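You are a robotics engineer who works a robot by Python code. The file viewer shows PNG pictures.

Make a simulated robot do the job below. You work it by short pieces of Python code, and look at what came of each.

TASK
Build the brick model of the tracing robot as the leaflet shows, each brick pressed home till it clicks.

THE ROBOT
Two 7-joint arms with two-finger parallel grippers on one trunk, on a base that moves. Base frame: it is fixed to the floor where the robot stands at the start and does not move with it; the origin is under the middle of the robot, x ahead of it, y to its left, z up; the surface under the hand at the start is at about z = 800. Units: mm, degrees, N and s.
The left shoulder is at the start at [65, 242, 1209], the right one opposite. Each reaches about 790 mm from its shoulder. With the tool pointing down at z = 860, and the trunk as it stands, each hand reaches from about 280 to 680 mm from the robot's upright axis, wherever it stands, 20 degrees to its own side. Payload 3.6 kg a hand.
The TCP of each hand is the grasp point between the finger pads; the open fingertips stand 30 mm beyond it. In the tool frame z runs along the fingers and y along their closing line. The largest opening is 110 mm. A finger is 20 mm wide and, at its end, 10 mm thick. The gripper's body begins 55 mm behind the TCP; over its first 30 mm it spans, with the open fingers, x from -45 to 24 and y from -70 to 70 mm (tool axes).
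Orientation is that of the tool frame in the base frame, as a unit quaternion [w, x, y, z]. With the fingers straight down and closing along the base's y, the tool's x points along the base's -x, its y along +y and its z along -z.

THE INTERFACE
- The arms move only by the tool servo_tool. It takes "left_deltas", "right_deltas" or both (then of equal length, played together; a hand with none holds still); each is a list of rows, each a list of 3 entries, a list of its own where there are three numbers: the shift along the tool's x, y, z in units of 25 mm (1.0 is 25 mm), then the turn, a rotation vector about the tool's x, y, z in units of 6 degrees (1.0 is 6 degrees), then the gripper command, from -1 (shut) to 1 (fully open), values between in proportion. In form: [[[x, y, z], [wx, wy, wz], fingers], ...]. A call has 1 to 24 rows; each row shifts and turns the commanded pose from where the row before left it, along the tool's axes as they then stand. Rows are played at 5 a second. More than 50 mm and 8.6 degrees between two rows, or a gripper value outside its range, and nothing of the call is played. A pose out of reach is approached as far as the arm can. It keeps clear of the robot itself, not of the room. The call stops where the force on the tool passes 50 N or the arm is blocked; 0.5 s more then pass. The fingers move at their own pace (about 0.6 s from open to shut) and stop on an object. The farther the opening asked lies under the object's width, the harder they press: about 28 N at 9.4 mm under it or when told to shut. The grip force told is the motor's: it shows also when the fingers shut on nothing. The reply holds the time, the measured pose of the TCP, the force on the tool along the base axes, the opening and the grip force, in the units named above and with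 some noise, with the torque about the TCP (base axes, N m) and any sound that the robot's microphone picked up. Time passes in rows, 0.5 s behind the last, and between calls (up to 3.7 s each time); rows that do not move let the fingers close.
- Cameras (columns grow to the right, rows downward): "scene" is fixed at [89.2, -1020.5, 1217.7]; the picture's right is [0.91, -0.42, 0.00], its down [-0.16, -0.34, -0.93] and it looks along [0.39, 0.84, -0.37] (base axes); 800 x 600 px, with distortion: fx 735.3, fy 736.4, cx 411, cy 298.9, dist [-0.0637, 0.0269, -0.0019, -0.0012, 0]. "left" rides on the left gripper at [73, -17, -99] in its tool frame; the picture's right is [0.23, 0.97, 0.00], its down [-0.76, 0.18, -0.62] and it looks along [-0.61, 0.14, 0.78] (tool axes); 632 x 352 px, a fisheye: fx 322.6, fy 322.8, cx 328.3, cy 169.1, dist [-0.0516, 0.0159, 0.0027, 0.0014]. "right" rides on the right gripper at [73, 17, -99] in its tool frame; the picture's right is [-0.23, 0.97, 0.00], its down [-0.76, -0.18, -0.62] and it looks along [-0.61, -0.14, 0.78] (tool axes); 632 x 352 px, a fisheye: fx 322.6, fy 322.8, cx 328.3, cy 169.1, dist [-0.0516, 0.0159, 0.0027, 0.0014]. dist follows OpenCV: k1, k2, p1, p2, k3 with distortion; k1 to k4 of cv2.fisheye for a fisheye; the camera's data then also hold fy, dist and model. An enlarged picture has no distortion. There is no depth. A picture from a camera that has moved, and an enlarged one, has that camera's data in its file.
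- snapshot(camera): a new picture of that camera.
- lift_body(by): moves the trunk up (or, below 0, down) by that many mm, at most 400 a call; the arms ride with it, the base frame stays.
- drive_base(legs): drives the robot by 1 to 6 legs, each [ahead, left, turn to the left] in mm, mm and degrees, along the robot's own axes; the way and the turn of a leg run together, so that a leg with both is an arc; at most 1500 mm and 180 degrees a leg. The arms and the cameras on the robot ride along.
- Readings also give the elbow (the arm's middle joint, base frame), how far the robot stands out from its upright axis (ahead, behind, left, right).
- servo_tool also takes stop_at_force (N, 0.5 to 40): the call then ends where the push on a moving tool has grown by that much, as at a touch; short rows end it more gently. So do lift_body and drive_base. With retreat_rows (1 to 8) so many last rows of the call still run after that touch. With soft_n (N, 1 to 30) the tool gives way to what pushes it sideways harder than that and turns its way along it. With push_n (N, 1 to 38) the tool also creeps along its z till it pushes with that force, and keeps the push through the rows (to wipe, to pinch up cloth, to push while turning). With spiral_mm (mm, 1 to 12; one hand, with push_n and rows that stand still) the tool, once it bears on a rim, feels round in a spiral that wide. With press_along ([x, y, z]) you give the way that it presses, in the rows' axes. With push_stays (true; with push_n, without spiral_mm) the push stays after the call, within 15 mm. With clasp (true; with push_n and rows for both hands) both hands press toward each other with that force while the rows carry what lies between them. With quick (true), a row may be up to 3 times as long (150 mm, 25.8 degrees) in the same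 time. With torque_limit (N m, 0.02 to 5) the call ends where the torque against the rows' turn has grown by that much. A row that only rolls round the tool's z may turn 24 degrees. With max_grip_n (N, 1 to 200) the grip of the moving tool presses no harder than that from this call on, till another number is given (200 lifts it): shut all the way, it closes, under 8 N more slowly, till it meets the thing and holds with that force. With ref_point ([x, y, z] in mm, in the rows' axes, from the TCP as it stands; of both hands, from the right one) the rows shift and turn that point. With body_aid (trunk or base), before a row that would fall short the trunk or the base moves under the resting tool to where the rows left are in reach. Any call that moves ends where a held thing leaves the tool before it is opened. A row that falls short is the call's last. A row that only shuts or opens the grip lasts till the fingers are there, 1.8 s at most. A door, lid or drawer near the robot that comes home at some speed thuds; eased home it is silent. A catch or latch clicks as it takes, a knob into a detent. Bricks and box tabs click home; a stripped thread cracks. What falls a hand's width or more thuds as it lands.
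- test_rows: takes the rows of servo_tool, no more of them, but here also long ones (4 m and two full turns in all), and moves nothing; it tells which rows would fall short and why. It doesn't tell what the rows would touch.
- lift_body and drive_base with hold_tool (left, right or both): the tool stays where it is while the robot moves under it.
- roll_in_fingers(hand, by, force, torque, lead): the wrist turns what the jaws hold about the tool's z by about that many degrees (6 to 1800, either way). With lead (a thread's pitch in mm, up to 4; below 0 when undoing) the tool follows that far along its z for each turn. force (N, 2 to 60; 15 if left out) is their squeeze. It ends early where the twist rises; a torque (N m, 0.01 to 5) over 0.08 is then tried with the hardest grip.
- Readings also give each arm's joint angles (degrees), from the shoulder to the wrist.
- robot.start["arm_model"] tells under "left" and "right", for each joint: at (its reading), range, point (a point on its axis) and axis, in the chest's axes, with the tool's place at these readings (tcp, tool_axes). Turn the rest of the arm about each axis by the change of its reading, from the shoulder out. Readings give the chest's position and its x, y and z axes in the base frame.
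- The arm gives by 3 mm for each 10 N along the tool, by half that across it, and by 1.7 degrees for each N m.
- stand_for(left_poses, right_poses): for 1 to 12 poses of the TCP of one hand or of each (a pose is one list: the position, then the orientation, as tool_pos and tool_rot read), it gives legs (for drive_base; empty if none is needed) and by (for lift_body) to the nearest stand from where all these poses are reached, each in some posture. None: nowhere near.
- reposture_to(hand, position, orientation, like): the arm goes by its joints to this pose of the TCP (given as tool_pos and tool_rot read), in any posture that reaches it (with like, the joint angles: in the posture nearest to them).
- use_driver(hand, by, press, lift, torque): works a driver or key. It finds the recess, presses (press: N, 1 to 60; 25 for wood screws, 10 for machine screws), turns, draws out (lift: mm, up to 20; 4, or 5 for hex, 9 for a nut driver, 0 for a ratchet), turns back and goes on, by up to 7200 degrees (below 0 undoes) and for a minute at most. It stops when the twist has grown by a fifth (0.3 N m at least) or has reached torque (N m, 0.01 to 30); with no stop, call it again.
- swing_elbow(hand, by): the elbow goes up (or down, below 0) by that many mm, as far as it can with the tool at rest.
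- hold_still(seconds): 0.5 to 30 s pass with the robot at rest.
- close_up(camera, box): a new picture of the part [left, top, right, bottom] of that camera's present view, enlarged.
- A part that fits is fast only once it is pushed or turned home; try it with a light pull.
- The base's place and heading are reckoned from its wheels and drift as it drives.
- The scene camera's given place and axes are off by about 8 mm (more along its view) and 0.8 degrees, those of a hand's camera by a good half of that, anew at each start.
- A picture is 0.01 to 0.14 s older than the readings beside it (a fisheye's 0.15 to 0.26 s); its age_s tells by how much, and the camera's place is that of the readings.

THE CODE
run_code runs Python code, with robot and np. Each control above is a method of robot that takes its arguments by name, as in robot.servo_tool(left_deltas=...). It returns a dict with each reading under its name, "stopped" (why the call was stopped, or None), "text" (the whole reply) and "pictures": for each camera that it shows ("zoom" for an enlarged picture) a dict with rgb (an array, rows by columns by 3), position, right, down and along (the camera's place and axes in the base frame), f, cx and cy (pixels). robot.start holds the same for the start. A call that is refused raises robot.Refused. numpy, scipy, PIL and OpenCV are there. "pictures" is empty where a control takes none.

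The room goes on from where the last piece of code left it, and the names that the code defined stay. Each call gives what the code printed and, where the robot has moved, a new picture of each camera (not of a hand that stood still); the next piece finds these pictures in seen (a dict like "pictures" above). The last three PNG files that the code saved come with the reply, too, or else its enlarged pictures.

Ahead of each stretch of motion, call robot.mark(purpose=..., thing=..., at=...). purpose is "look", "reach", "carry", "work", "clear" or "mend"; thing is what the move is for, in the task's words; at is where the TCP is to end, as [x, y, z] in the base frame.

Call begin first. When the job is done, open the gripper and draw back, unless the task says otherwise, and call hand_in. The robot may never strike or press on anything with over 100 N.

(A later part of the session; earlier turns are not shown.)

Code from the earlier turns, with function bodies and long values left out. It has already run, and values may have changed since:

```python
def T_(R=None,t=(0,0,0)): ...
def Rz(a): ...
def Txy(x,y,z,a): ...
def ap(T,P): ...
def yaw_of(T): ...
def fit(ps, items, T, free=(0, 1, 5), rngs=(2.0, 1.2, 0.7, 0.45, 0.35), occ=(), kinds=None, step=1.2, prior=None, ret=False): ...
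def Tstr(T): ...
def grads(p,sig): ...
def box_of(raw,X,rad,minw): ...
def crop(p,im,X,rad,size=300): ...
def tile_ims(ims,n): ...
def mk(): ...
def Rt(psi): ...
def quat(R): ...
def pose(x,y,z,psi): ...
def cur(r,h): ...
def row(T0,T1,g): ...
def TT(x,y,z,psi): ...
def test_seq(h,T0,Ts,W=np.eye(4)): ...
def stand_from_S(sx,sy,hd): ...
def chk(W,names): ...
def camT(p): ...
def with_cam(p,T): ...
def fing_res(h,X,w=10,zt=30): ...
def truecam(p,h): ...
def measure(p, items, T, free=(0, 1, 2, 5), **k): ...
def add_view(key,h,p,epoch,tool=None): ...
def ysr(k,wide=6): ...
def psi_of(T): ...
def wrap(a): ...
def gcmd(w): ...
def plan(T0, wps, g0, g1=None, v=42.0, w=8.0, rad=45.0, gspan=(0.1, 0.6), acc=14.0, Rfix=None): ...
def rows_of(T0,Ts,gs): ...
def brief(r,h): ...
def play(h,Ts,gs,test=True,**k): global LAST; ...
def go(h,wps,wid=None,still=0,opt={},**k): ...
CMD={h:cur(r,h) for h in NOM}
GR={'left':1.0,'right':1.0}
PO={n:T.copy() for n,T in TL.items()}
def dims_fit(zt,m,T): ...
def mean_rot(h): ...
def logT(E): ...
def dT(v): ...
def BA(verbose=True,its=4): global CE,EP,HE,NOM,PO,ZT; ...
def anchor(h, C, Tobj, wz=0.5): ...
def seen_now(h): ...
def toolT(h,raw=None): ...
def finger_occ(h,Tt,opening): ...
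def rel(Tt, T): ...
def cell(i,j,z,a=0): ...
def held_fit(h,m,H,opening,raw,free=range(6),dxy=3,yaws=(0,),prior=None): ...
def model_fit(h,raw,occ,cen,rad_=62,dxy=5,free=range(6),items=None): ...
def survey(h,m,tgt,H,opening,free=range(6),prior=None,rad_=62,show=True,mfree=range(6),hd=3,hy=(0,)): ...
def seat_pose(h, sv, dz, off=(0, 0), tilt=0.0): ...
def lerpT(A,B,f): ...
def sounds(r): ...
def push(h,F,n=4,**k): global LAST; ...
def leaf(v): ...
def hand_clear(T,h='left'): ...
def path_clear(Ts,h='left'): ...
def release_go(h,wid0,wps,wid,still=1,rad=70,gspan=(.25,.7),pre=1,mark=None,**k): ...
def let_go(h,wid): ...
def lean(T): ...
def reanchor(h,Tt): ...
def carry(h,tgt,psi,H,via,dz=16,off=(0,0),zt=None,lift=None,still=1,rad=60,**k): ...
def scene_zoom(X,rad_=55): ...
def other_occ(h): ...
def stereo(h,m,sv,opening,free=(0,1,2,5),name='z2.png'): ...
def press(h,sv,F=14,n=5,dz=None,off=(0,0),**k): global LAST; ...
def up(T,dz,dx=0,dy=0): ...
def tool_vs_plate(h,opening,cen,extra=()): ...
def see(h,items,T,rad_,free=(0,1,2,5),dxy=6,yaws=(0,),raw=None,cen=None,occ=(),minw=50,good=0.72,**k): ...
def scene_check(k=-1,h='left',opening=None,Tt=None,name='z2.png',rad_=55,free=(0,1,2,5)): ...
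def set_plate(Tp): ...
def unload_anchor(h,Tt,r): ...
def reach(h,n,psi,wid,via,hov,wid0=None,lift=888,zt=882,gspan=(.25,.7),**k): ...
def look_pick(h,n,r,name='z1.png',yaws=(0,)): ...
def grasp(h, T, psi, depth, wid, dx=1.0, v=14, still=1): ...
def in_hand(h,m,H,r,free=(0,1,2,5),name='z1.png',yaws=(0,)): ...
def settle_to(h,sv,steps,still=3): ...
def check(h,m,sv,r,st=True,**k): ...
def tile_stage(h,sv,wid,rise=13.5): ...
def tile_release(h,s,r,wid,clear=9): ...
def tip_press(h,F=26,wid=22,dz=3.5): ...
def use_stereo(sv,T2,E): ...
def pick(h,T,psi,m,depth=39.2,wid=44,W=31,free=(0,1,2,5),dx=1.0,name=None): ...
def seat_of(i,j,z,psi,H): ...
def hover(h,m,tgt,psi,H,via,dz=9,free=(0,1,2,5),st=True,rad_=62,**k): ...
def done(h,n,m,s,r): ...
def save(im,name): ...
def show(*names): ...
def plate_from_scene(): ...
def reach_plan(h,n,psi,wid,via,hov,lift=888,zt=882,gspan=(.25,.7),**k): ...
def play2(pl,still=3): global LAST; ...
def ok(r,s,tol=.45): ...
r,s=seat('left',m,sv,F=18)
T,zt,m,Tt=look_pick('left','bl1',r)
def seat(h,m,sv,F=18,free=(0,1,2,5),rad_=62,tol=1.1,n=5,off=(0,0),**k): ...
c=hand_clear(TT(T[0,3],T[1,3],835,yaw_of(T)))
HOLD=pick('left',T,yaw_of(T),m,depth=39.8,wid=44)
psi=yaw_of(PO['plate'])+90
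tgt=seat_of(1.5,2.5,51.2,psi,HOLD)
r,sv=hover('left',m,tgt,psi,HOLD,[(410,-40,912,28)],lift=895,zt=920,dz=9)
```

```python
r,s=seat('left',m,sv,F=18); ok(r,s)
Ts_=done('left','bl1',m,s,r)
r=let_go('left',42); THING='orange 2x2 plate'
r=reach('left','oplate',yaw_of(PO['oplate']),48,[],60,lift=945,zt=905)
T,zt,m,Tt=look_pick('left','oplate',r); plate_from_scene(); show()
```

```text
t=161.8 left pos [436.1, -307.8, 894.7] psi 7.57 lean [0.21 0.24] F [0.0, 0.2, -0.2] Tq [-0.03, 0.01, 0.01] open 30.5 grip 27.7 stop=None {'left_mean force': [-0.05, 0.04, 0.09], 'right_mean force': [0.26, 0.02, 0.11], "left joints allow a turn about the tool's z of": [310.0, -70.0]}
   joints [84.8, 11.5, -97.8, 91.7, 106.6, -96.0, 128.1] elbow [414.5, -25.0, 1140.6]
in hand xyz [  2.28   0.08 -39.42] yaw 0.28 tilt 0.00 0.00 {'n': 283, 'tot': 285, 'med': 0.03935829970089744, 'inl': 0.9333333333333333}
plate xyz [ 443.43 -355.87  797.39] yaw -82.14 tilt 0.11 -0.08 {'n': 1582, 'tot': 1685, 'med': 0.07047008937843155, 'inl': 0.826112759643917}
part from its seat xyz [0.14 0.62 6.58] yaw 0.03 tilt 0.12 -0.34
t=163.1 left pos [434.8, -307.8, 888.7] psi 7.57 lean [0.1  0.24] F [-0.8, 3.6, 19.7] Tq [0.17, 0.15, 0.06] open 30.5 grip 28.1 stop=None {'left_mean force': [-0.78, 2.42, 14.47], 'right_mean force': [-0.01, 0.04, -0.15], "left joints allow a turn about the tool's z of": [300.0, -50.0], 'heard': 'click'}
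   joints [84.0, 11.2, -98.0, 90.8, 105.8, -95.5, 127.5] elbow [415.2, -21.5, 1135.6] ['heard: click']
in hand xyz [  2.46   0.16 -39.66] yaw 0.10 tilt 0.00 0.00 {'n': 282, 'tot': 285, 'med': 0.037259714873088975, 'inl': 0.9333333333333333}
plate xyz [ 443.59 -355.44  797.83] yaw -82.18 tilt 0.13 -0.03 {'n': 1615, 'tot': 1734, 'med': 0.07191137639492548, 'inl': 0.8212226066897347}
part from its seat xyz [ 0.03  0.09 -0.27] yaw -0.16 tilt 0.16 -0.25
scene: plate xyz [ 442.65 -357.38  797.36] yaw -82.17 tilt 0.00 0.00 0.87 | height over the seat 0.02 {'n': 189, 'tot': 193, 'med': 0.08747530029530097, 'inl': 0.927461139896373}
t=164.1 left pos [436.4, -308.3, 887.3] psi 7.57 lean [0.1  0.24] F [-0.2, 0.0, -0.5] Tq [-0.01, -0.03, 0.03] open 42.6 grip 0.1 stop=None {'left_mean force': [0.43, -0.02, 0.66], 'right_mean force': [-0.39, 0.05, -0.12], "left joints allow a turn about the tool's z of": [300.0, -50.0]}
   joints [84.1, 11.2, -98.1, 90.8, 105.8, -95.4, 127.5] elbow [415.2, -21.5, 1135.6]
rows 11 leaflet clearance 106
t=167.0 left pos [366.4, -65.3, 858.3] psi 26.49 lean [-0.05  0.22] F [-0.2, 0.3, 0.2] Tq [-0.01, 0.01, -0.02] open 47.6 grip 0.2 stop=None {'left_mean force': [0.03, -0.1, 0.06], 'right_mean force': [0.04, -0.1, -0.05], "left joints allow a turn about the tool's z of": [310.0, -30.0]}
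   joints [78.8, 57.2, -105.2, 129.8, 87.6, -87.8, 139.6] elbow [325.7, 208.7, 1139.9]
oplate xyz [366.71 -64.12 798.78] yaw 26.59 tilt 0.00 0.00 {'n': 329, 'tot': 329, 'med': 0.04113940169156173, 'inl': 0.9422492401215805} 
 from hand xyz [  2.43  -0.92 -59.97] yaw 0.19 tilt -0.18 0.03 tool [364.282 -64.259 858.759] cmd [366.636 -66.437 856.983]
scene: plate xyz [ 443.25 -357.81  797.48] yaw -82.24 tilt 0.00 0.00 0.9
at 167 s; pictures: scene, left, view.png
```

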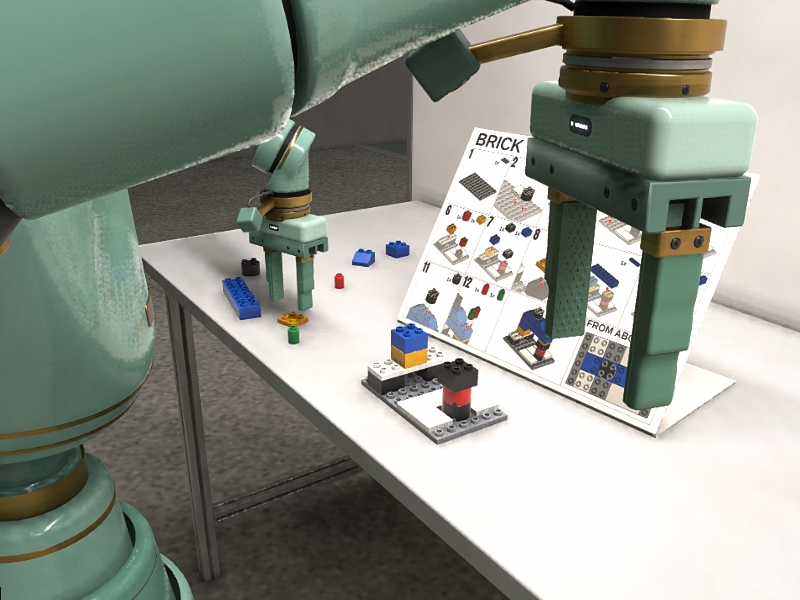

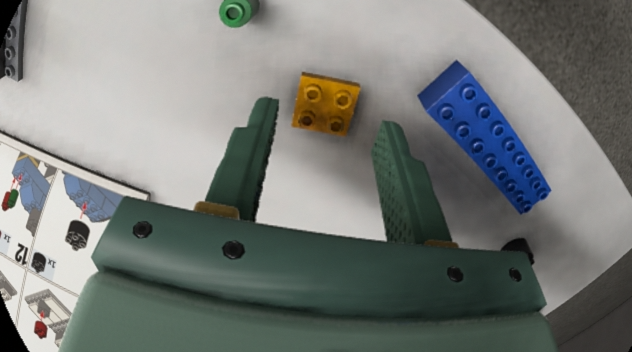

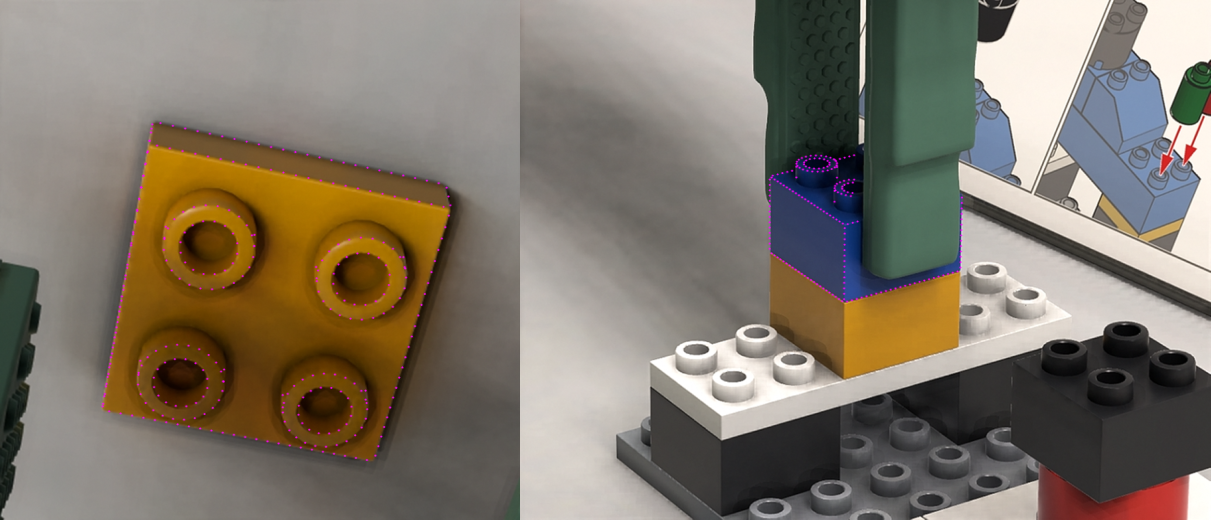

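```python
HOLD=pick('left',T,yaw_of(T),m,depth=35.0,wid=42)
psi=yaw_of(PO['plate'])+90; tgt=seat_of(7.5,2.5,64.0,psi,HOLD)
r,sv=hover('left',m,tgt,psi,HOLD,[(415,-225,930,14)],lift=895,zt=930,dz=9); show()
```

```text
t=169.0 left pos [368.3, -67.1, 833.3] psi 26.60 lean [-0.08  0.33] F [0.5, 0.2, -0.4] Tq [-0.06, 0.01, -0.01] open 30.7 grip 27.9 stop=None {'left_mean force': [0.01, -0.12, 0.01], 'right_mean force': [-0.17, 0.22, -0.02], "left joints allow a turn about the tool's z of": [310.0, -30.0]}
   joints [75.4, 55.3, -105.5, 126.0, 83.9, -85.0, 138.2] elbow [330.6, 198.1, 1132.5]
in hand xyz [  0.48   0.06 -34.  ] yaw -0.29 tilt 0.00 0.00 {'n': 266, 'tot': 269, 'med': 0.05200365452354171, 'inl': 0.9516728624535316}
rows 13 leaflet clearance 107
t=172.3 left pos [452.2, -406.1, 904.1] psi 8.15 lean [0.11 0.12] F [-0.2, -0.8, -0.2] Tq [0.0, -0.03, 0.02] open 30.7 grip 28.4 stop=None {'left_mean force': [0.24, -0.11, -0.38], 'right_mean force': [0.4, -0.14, -0.07], "left joints allow a turn about the tool's z of": [290.0, -70.0]}
   joints [85.2, -7.9, -96.2, 64.6, 110.7, -96.9, 121.0] elbow [390.9, -123.6, 1142.8]
in hand xyz [  0.63   0.07 -34.26] yaw -0.25 tilt 0.00 0.00 {'n': 268, 'tot': 269, 'med': 0.031998187516877295, 'inl': 0.9553903345724907}
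plate xyz [ 443.82 -354.51  797.24] yaw -82.21 tilt -0.08 -0.03 {'n': 2089, 'tot': 2146, 'med': 0.07745439747362962, 'inl': 0.8434296365330848}
part from its seat xyz [ 2.64 -3.5   7.38] yaw 0.27 tilt 0.08 -0.00
scene: plate xyz [ 443.4  -357.43  797.35] yaw -82.24 tilt 0.00 0.00 {'n': 1825, 'tot': 1873, 'med': 0.07981819947278963, 'inl': 0.8441003737319808}
stereo: part from its seat xyz [ 2.9  -3.39  6.93] yaw 0.25 tilt 0.08 -0.00 {'n': 431, 'tot': 434, 'med': 0.05334221911000203, 'inl': 0.9101382488479263}
at 172 s; pictures: scene, left, view.png
```

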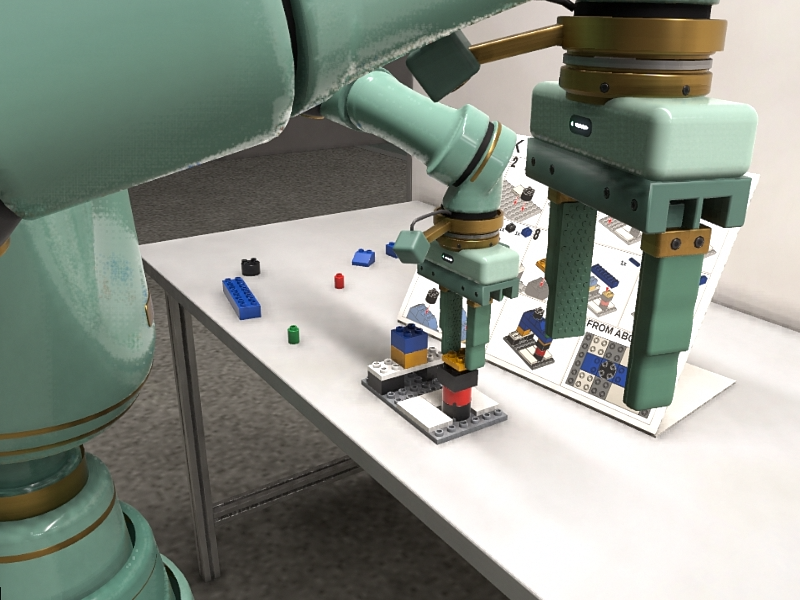

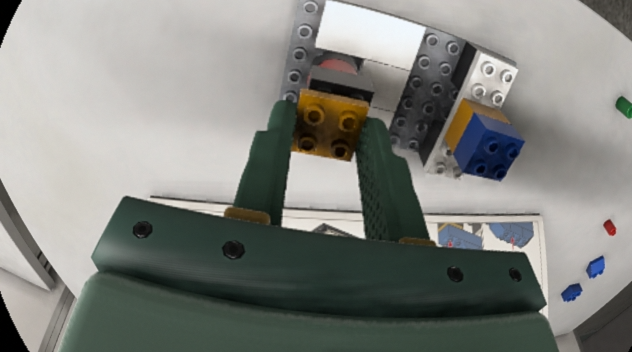

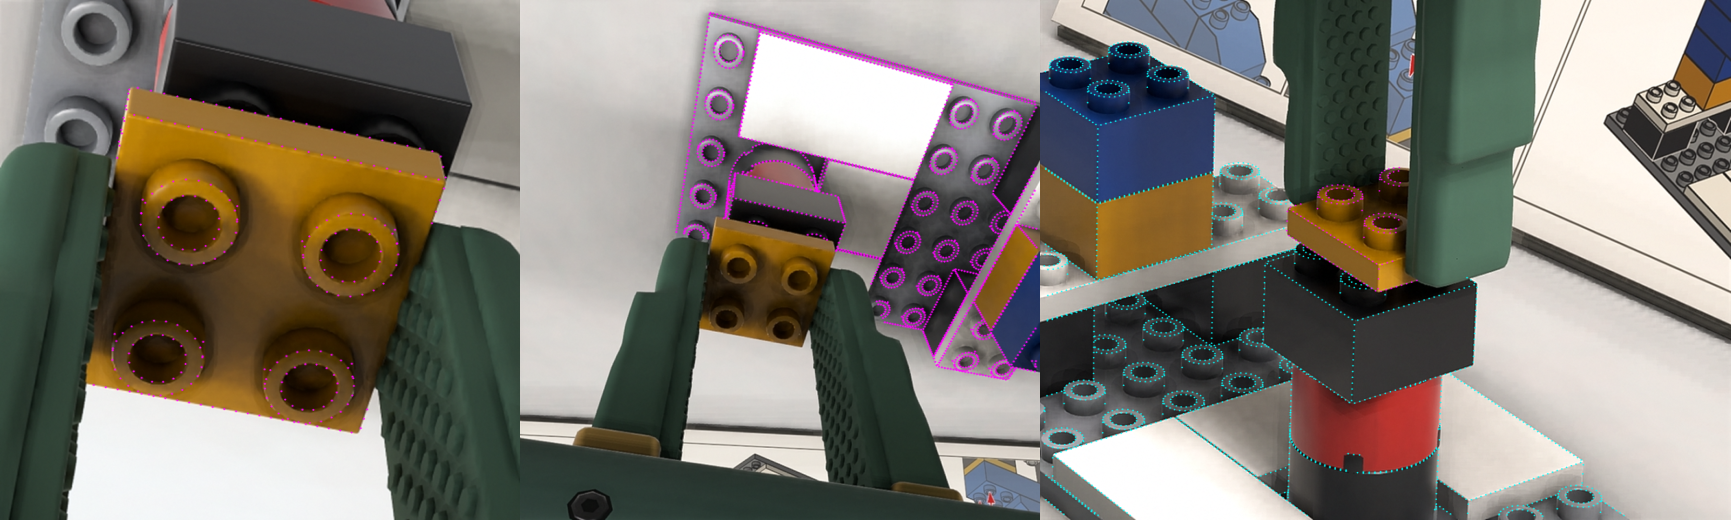

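```python
r,s=seat('left',m,sv,F=18); ok(r,s)
Ts_=done('left','oplate',m,s,r)
r=let_go('left',42); THING='long blue 2x8 brick'
r=reach('left','long',yaw_of(PO['long'])-180,52,[(420,-220,932,-25),(385,-60,895,-65)],66,lift=942,zt=878)
T,zt,m,Tt=look_pick('left','long',r); plate_from_scene(); show()
```

```text
t=173.4 left pos [450.9, -402.2, 902.8] psi 7.91 lean [0.11 0.12] F [0.6, -0.3, -0.2] Tq [-0.01, 0.0, 0.0] open 30.7 grip 28.3 stop=None {'left_mean force': [0.1, 0.2, 0.1], 'right_mean force': [0.07, -0.24, -0.34], "left joints allow a turn about the tool's z of": [290.0, -80.0]}
   joints [85.1, -7.2, -96.4, 65.8, 110.5, -96.8, 121.1] elbow [394.7, -123.2, 1142.8]
in hand xyz [  0.61   0.07 -34.23] yaw -0.26 tilt 0.00 0.00 {'n': 269, 'tot': 269, 'med': 0.03354847142033541, 'inl': 0.9628252788104089}
plate xyz [ 443.45 -356.63  798.12] yaw -82.23 tilt -0.13 -0.03 {'n': 2051, 'tot': 2135, 'med': 0.07146896183230735, 'inl': 0.8327868852459016}
part from its seat xyz [ 1.53 -0.02  6.14] yaw -0.21 tilt 0.11 0.07
t=174.3 left pos [450.1, -403.8, 900.9] psi 7.68 lean [0.11 0.12] F [-0.3, -0.5, -0.5] Tq [0.0, -0.02, 0.03] open 30.7 grip 27.7 stop=None {'left_mean force': [0.18, -0.33, -0.15], 'right_mean force': [-0.34, -0.06, 0.36], "left joints allow a turn about the tool's z of": [290.0, -70.0]}
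   joints [85.1, -7.3, -96.5, 66.2, 110.4, -96.7, 121.4] elbow [394.7, -123.2, 1142.8]
in hand xyz [  0.66   0.1  -34.32] yaw -0.27 tilt 0.00 0.00 {'n': 269, 'tot': 269, 'med': 0.029284889173654745, 'inl': 0.9442379182156134}
plate xyz [ 443.45 -356.45  797.82] yaw -82.16 tilt -0.16 -0.09 {'n': 2019, 'tot': 2092, 'med': 0.07087206154179597, 'inl': 0.8427342256214149}
part from its seat xyz [-0.43 -0.13  5.56] yaw -0.23 tilt 0.10 0.08
t=175.5 left pos [449.7, -403.1, 896.1] psi 8.38 lean [0.11 0.12] F [1.3, -0.8, 18.8] Tq [0.02, 0.01, -0.02] open 30.7 grip 28.1 stop=None {'left_mean force': [0.25, 1.25, 13.65], 'right_mean force': [0.1, -0.09, 0.01], "left joints allow a turn about the tool's z of": [290.0, -70.0], 'heard': 'click'}
   joints [84.4, -7.5, -96.6, 65.2, 109.6, -96.1, 121.1] elbow [389.1, -123.9, 1137.7] ['heard: click']
in hand xyz [  0.75   0.14 -34.38] yaw -0.33 tilt 0.00 0.00 {'n': 267, 'tot': 268, 'med': 0.03394302548189065, 'inl': 0.9328358208955224}
plate xyz [ 442.01 -356.24  797.68] yaw -82.19 tilt -0.24 -0.11 {'n': 1982, 'tot': 2059, 'med': 0.06962781831376189, 'inl': 0.8314715881495872}
part from its seat xyz [-0.2   0.01  0.22] yaw 0.15 tilt -0.01 -0.02
scene: plate xyz [ 443.63 -357.83  797.32] yaw -82.22 tilt 0.00 0.00 0.86 | height over the seat -0.00 {'n': 145, 'tot': 150, 'med': 0.06800552978443852, 'inl': 0.8933333333333333}
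t=176.5 left pos [450.5, -403.9, 896.8] psi 8.26 lean [0.1  0.24] F [-0.1, -0.1, 0.9] Tq [-0.03, 0.03, 0.02] open 41.6 grip 0.1 stop=None {'left_mean force': [0.41, 0.19, 0.6], 'right_mean force': [0.21, 0.06, 0.26], "left joints allow a turn about the tool's z of": [290.0, -70.0]}
   joints [84.4, -7.7, -96.6, 65.1, 109.7, -96.2, 121.1] elbow [389.9, -126.2, 1137.2]
rows 17 leaflet clearance 82
t=180.6 left pos [315.9, 36.1, 862.9] psi -91.13 lean [-0.08 -0.08] F [-0.1, -0.7, -0.1] Tq [-0.02, -0.02, -0.01] open 51.9 grip 0.1 stop=None {'left_mean force': [0.07, 0.38, -0.18], 'right_mean force': [-0.32, 0.28, 0.03], "left joints allow a turn about the tool's z of": [170.0, -160.0]}
   joints [62.2, 81.6, -94.2, 139.3, 79.4, -82.6, 6.1] elbow [216.4, 286.2, 1164.5]
long xyz [315.41  34.31 797.62] yaw 88.85 tilt 0.00 0.00 {'n': 1053, 'tot': 1096, 'med': 0.07627997039218752, 'inl': 0.7928832116788321} 
 from hand xyz [  1.17  -0.67 -64.68] yaw 179.89 tilt -0.13 0.07 tool [316.027  35.619 862.293] cmd [315.115  34.25  862.983]
scene: plate xyz [ 443.88 -358.56  797.48] yaw -82.17 tilt 0.00 0.00 0.9
at 181 s; pictures: scene, left, view.png
```

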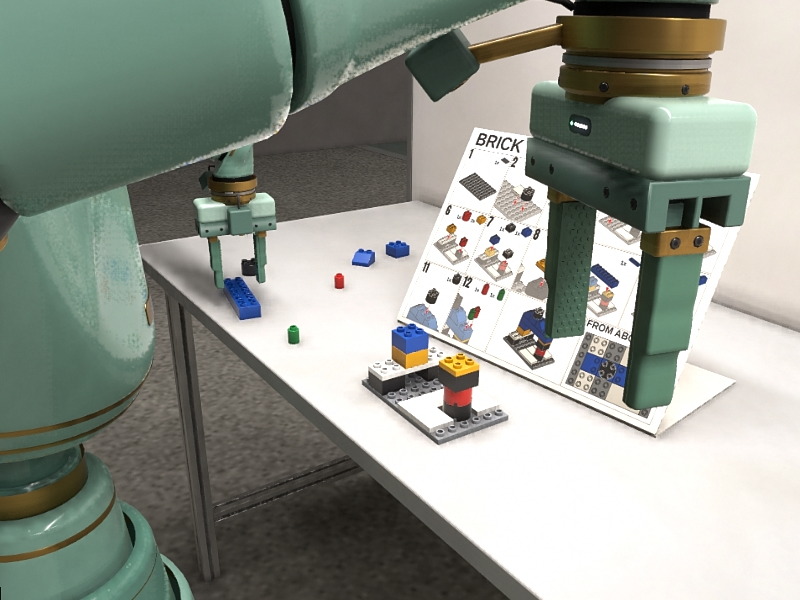

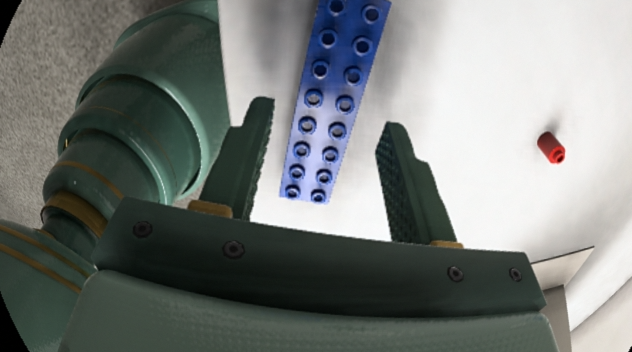

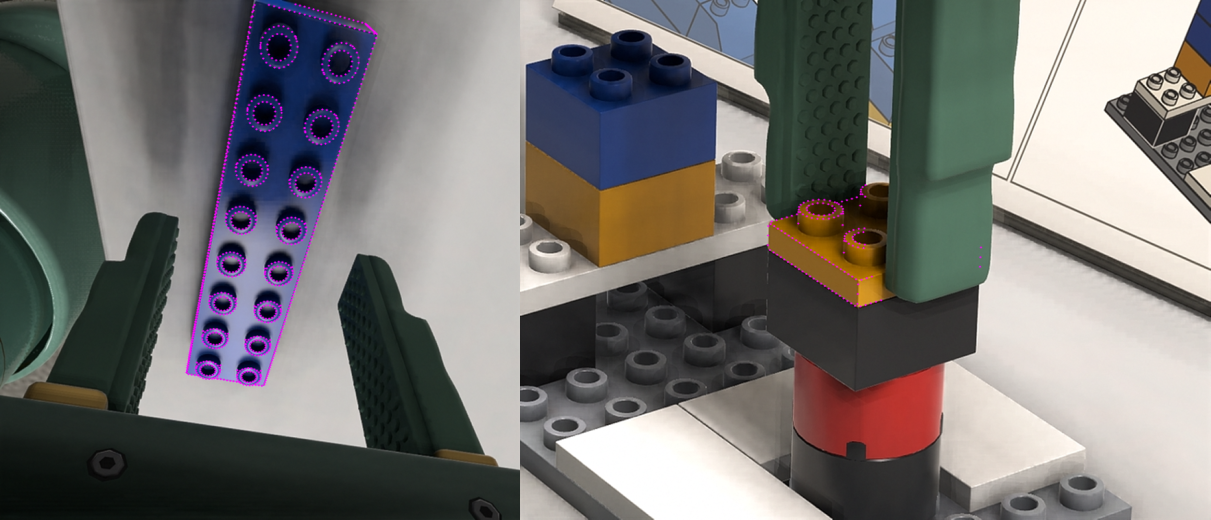

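```python
HOLD=pick('left',T,yaw_of(T)-180,m,depth=37.0,wid=44,free=range(6))
psi=yaw_of(PO['plate']); tgt=seat_of(4.5,2.5,70.4,psi,HOLD)
r,sv=hover('left',m,tgt,psi,HOLD,[(372,-45,900,-88),(418,-170,938,-84)],lift=876,zt=938,dz=11,free=range(6),rad_=75); show()
```

```text
t=182.8 left pos [316.6, 33.9, 835.5] psi -91.46 lean [ 0.08 -0.08] F [0.0, 0.1, 0.6] Tq [-0.03, -0.01, -0.03] open 30.5 grip 28.1 stop=None {'left_mean force': [0.15, -0.13, 0.1], 'right_mean force': [0.09, 0.07, -0.02], "left joints allow a turn about the tool's z of": [180.0, -160.0]}
   joints [59.2, 78.7, -95.5, 135.5, 74.7, -79.3, 5.4] elbow [228.6, 276.8, 1151.4]
in hand xyz [ -0.04   0.01 -37.73] yaw 179.85 tilt -0.09 0.14 {'n': 865, 'tot': 896, 'med': 0.0673362842501767, 'inl': 0.8470982142857143}
rows 14 leaflet clearance 79
t=186.3 left pos [444.5, -357.1, 916.9] psi -82.62 lean [ 0.1  -0.24] F [0.3, -0.5, -0.3] Tq [0.0, 0.0, -0.03] open 30.5 grip 27.5 stop=None {'left_mean force': [0.09, 0.01, -0.09], 'right_mean force': [0.4, -0.08, -0.04], "left joints allow a turn about the tool's z of": [220.0, -170.0]}
   joints [83.3, 3.0, -91.3, 81.1, 108.9, -103.4, 37.9] elbow [407.2, -66.7, 1134.4]
in hand xyz [ -0.07  -0.04 -37.71] yaw 179.86 tilt -0.17 0.18 {'n': 877, 'tot': 895, 'med': 0.061677403040916075, 'inl': 0.8659217877094972}
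plate xyz [ 444.79 -356.98  798.21] yaw -82.08 tilt 0.12 -0.23 {'n': 1047, 'tot': 1109, 'med': 0.10741391219453397, 'inl': 0.7403065825067628}
part from its seat xyz [ 0.38 -0.72 11.6 ] yaw -0.55 tilt 0.22 0.02
scene: plate xyz [ 443.96 -358.48  797.43] yaw -82.11 tilt 0.00 0.00 {'n': 1598, 'tot': 1632, 'med': 0.08811496882606107, 'inl': 0.8357843137254902}
stereo: part from its seat xyz [ 0.32 -0.78 11.47] yaw -0.51 tilt 0.22 0.02 {'n': 1617, 'tot': 1647, 'med': 0.07469197932786933, 'inl': 0.8603521554341227}
at 186 s; pictures: scene, left, view.png
```

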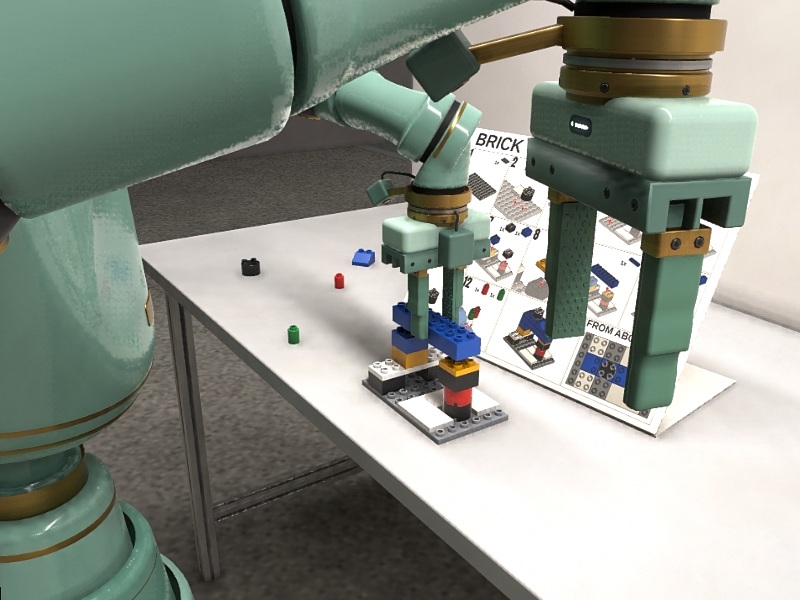

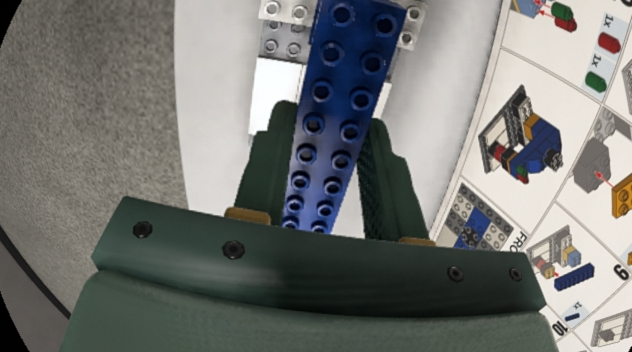

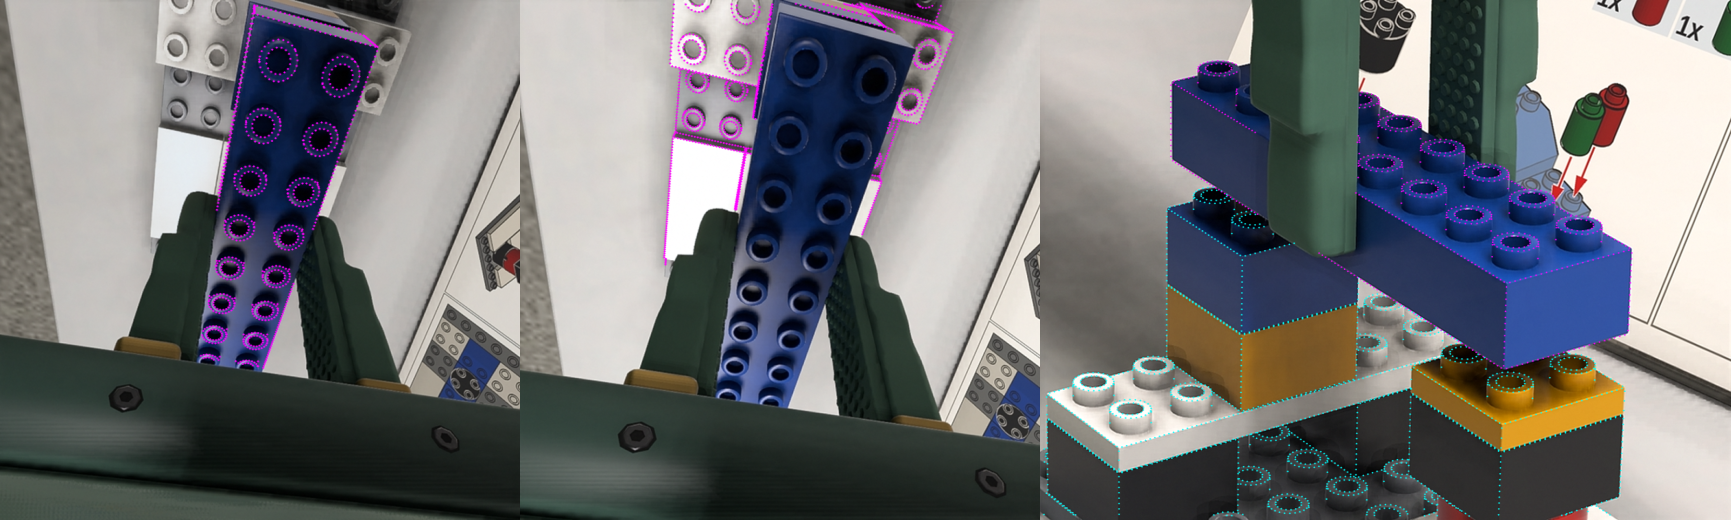

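```python
r,s=seat('left',m,sv,F=27,free=range(6),rad_=75,n=6)
Ts_=done('left','long',m,s,r)
occ=finger_occ('left',toolT('left')@T_(None,(0,0,2)),31); zs=scene_zoom(ap(Ts_@s['tgt'],[0,0,0]),60)
T2,i2=fit(zs,m,Ts_@s['tgt'],(2,4),occ=occ,rngs=(1.5,.8,.4)); print(Tstr(np.linalg.inv(Ts_@s['tgt'])@T2),i2); show()
```

```text
t=187.4 left pos [443.2, -358.1, 913.4] psi -82.13 lean [ 0.02 -0.32] F [0.0, 0.2, 0.5] Tq [0.01, 0.02, -0.02] open 30.5 grip 28.6 stop=None {'left_mean force': [-0.3, 0.06, -0.21], 'right_mean force': [-0.26, 0.19, 0.25], "left joints allow a turn about the tool's z of": [220.0, -170.0]}
   joints [82.6, 2.7, -91.5, 80.5, 108.1, -102.9, 37.9] elbow [405.4, -72.6, 1129.3]
in hand xyz [ -0.05  -0.03 -37.74] yaw 179.86 tilt -0.15 0.17 {'n': 876, 'tot': 896, 'med': 0.061884712849664555, 'inl': 0.8616071428571429}
plate xyz [ 443.56 -356.53  797.6 ] yaw -82.16 tilt 0.17 -0.18 {'n': 1070, 'tot': 1128, 'med': 0.11141464126726973, 'inl': 0.7189716312056738}
part from its seat xyz [-0.44 -0.42  5.81] yaw -0.07 tilt 0.22 0.05
t=188.8 left pos [443.5, -357.7, 906.5] psi -82.13 lean [ 0.01 -0.16] F [0.3, 1.8, 28.0] Tq [0.21, 0.1, 0.01] open 30.5 grip 28.1 stop=None {'left_mean force': [-0.14, 1.89, 19.63], 'right_mean force': [0.01, 0.05, 0.08], "left joints allow a turn about the tool's z of": [210.0, -140.0], 'heard': 'click'}
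   joints [81.9, 2.3, -91.7, 79.6, 107.2, -102.4, 37.3] elbow [402.8, -69.4, 1125.9] ['heard: click']
in hand xyz [  0.09   0.26 -37.9 ] yaw 179.85 tilt -0.09 -0.51 {'n': 882, 'tot': 895, 'med': 0.07714961294329122, 'inl': 0.8759776536312849}
plate xyz [ 443.98 -357.41  797.92] yaw -82.11 tilt 0.06 -0.18 {'n': 1097, 'tot': 1185, 'med': 0.10088380869647795, 'inl': 0.7156118143459915}
part from its seat xyz [-0.03 -0.19 -0.12] yaw -0.08 tilt 0.27 -0.72
scene: plate xyz [ 444.07 -358.93  797.44] yaw -82.11 tilt 0.00 0.00 0.86 | height over the seat -0.09 {'n': 743, 'tot': 756, 'med': 0.09280659356832667, 'inl': 0.8809523809523809}
xyz [ 0.    0.   -0.07] yaw -0.00 tilt -0.01 -0.00 {'n': 736, 'tot': 749, 'med': 0.09211560021182968, 'inl': 0.8758344459279038}
at 189 s; pictures: scene, left, view.png
```

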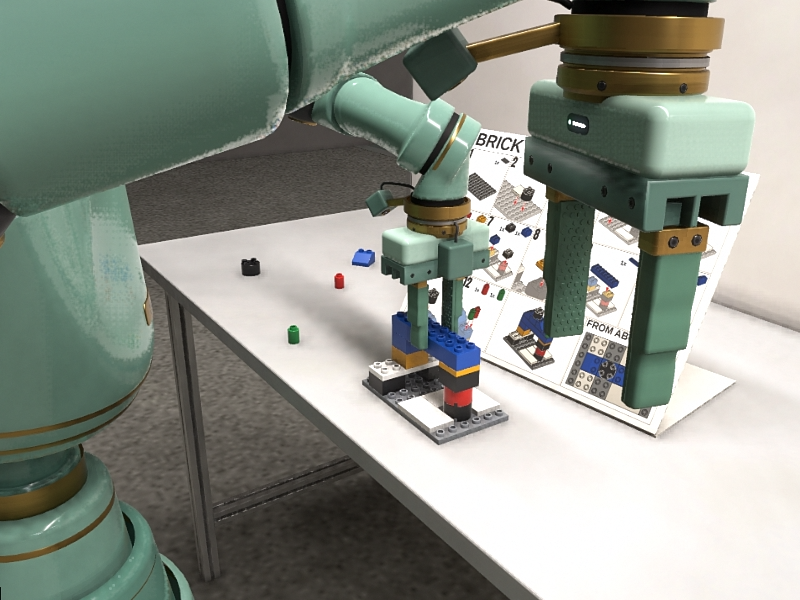

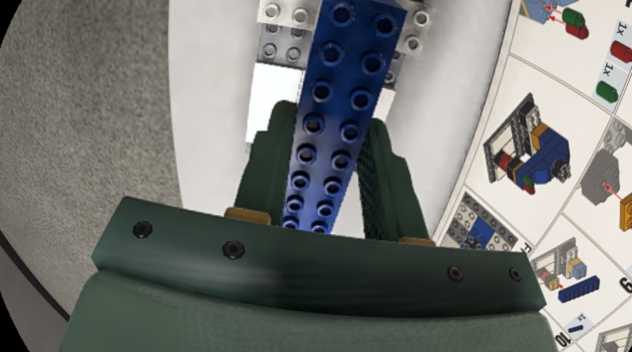

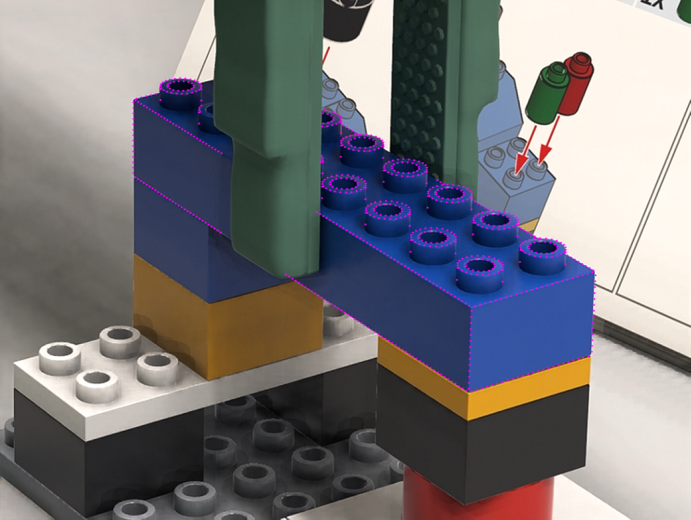

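```python
r=let_go('left',42); THING='second blue 2x2 brick'
x,y,z=CMD['left'][:3,3]; psi=psi_of(CMD['left']); P=PO['bl2']; d=Rz(-9.3)[:2,0]*80; pb=yaw_of(P)-90
W=Txy(d[0],d[1],0,0)
print(test_seq('left',CMD['left'],[W@TT(x,y,955,psi),TT(420,-60,935,-75),TT(731,33,880,-43),TT(731,33,834,-43),TT(731,33,885,-43),TT(560,60,910,-55),TT(420,-70,950,-70),TT(445,-370,960,-82),TT(347,-134,885,7),TT(347,-134,834,7),TT(347,-134,885,7),TT(440,-400,970,7)],W))
robot.mark(purpose='reach',thing=THING,at=[P[0,3],P[1,3],ZT+39])
Ts,gs=plan(CMD['left'],[(x,y,958,psi),(415,-60,940,-80),(P[0,3]-d[0],P[1,3]-d[1],895,pb)],GR['left'],gcmd(50),rad=60,gspan=(.25,.7)); print(path_clear(Ts),path_clear([up(Ts[-1],0,d[0]*f,d[1]*f) for f in(.5,1)]))
assert path_clear(Ts)>25
r=play('left',Ts,gs)
r=robot.drive_base(legs=[[80,0,0]]); LAST=r; print(brief(r,'left'),r['robot x, y, heading'])
reanchor('left',toolT('left')); reanchor('right',cur(r,'right'))
r=go('left',[(P[0,3],P[1,3],ZT+68,pb)],still=3,v=14,acc=7)
T,zt,m,Tt=look_pick('left','bl2',r); plate_from_scene(); show()
```

```text
t=190.3 left pos [446.5, -358.4, 905.3] psi -81.97 lean [ 0.02 -0.32] F [-0.2, 0.0, 1.0] Tq [0.03, 0.0, -0.02] open 42.5 grip 0.0 stop=None {'left_mean force': [0.13, -0.2, -0.45], 'right_mean force': [0.21, -0.36, 0.12], "left joints allow a turn about the tool's z of": [210.0, -170.0]}
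   joints [82.0, 2.3, -91.6, 79.5, 107.3, -102.3, 37.2] elbow [402.8, -69.4, 1125.9]
left hand would fall short: row 9, 11, 12 (row 9: joint 4 at its end (1 is at the shoulder); short by 9.0 mm and 3.0 degrees; another posture of the arm reaches the last pose; with body_aid the robot looks for a place from which the rows are in reach)
71.72317175297117 187.22365552728735
t=194.4 left pos [556.2, 175.3, 894.1] psi -76.19 lean [ 0.27 -0.21] F [0.3, -1.0, -0.2] Tq [0.02, -0.02, 0.0] open 50.5 grip 0.0 stop=None {"left joints allow a turn about the tool's z of": [140.0, -200.0]}
   joints [73.3, 68.1, -80.5, 79.1, 110.9, -90.7, -29.0] elbow [285.7, 243.9, 1157.1]
t=196.0 left pos [634.0, 165.2, 894.8] psi -75.78 lean [ 0.09 -0.07] F [-0.3, 0.1, 0.5] Tq [0.02, -0.02, -0.03] open 50.5 grip 0.1 stop=None {}
   joints [73.4, 68.1, -80.5, 79.1, 110.8, -90.8, -28.9] elbow [363.7, 233.2, 1159.3] [84.0, -248.7, -9.1]
t=197.4 left pos [635.6, 162.1, 864.5] psi -76.60 lean [ 0.34 -0.12] F [0.7, -0.5, -0.8] Tq [0.01, -0.03, -0.01] open 50.5 grip 0.0 stop=None {'left_mean force': [0.14, -0.15, -0.03], 'right_mean force': [-0.05, 0.4, 0.12], "left joints allow a turn about the tool's z of": [140.0, -200.0]}
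   joints [70.3, 65.6, -80.6, 75.7, 108.4, -86.6, -31.9] elbow [368.6, 228.2, 1145.0]
bl2 xyz [637.   162.26 797.55] yaw 13.43 tilt 0.00 0.00 {'n': 359, 'tot': 362, 'med': 0.04651048097954328, 'inl': 0.8867403314917127} 
 from hand xyz [  0.54   1.54 -67.8 ] yaw 90.03 tilt -0.36 0.05 tool [635.783 162.581 865.358] cmd [637.445 162.254 864.983]
scene: plate xyz [ 445.28 -359.6   797.48] yaw -82.17 tilt 0.00 0.00 0.88
at 197 s; pictures: scene, right, left, view.png
```

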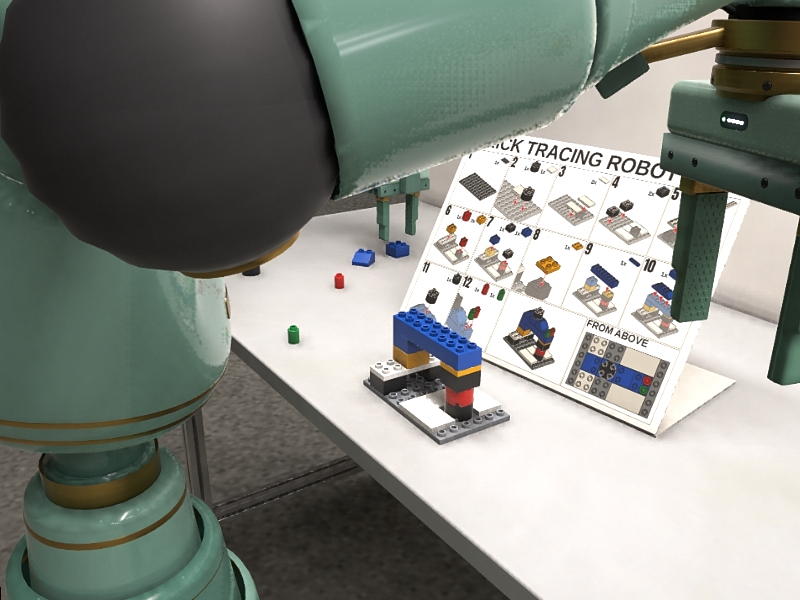

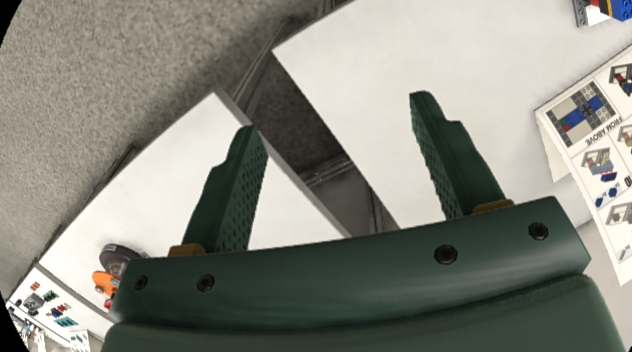

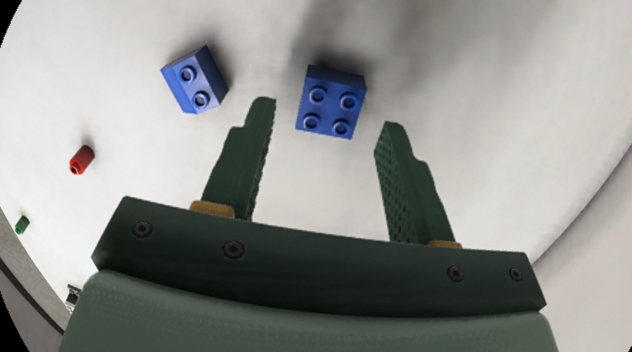

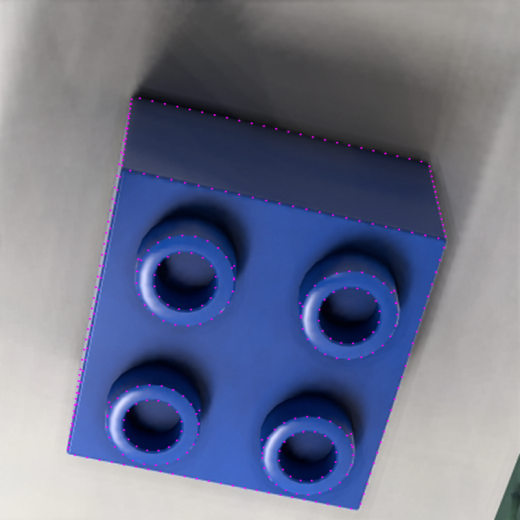

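```python
HOLD=pick('left',T,yaw_of(T)-90,m,depth=39.2,wid=43)
psi=yaw_of(PO['plate']); tgt=seat_of(3.5,2.5,89.6,psi,HOLD)
r,sv=hover('left',m,tgt,psi,HOLD,[(445,-60,935,-80)],lift=895,zt=962,dz=10); show()
```

```text
t=199.5 left pos [636.0, 164.2, 836.2] psi -76.44 lean [ 0.41 -0.03] F [0.9, -0.9, 1.3] Tq [0.03, 0.0, 0.03] open 30.3 grip 27.7 stop=None {'left_mean force': [0.15, -0.07, 0.93], 'right_mean force': [-0.04, -0.07, -0.08], "left joints allow a turn about the tool's z of": [140.0, -210.0]}
   joints [67.3, 63.2, -80.5, 71.7, 106.7, -82.6, -35.1] elbow [374.1, 219.4, 1130.1]
in hand xyz [  0.91   0.09 -38.93] yaw 89.83 tilt 0.00 0.00 {'n': 285, 'tot': 288, 'med': 0.03857606793231606, 'inl': 0.9201388888888888}
rows 18 leaflet clearance 48
t=203.8 left pos [444.4, -341.2, 935.6] psi -82.05 lean [ 0.5  -0.13] F [-0.2, -0.1, -0.6] Tq [0.02, -0.01, -0.01] open 30.3 grip 27.9 stop=None {'left_mean force': [0.38, 0.35, -0.12], 'right_mean force': [0.21, 0.06, -0.21], "left joints allow a turn about the tool's z of": [250.0, -170.0]}
   joints [84.7, 8.0, -92.8, 103.0, 111.3, -106.9, 56.7] elbow [492.7, -51.3, 1137.9]
in hand xyz [  1.05   0.1  -39.01] yaw 89.93 tilt 0.00 0.00 {'n': 288, 'tot': 289, 'med': 0.038374507795099044, 'inl': 0.9515570934256056}
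plate xyz [ 445.6  -357.23  797.16] yaw -82.20 tilt 0.07 -0.07 {'n': 2149, 'tot': 2235, 'med': 0.07521448326653093, 'inl': 0.8161073825503355}
part from its seat xyz [0.47 0.34 9.51] yaw 0.05 tilt 0.39 -0.10
scene: plate xyz [ 445.47 -359.4   797.36] yaw -82.13 tilt 0.00 0.00 {'n': 1428, 'tot': 1446, 'med': 0.07184069167697704, 'inl': 0.8852005532503457}
stereo: part from its seat xyz [0.46 0.32 9.47] yaw 0.01 tilt 0.39 -0.10 {'n': 540, 'tot': 543, 'med': 0.05834487780867831, 'inl': 0.9189686924493554}
at 204 s; pictures: scene, left, view.png
```

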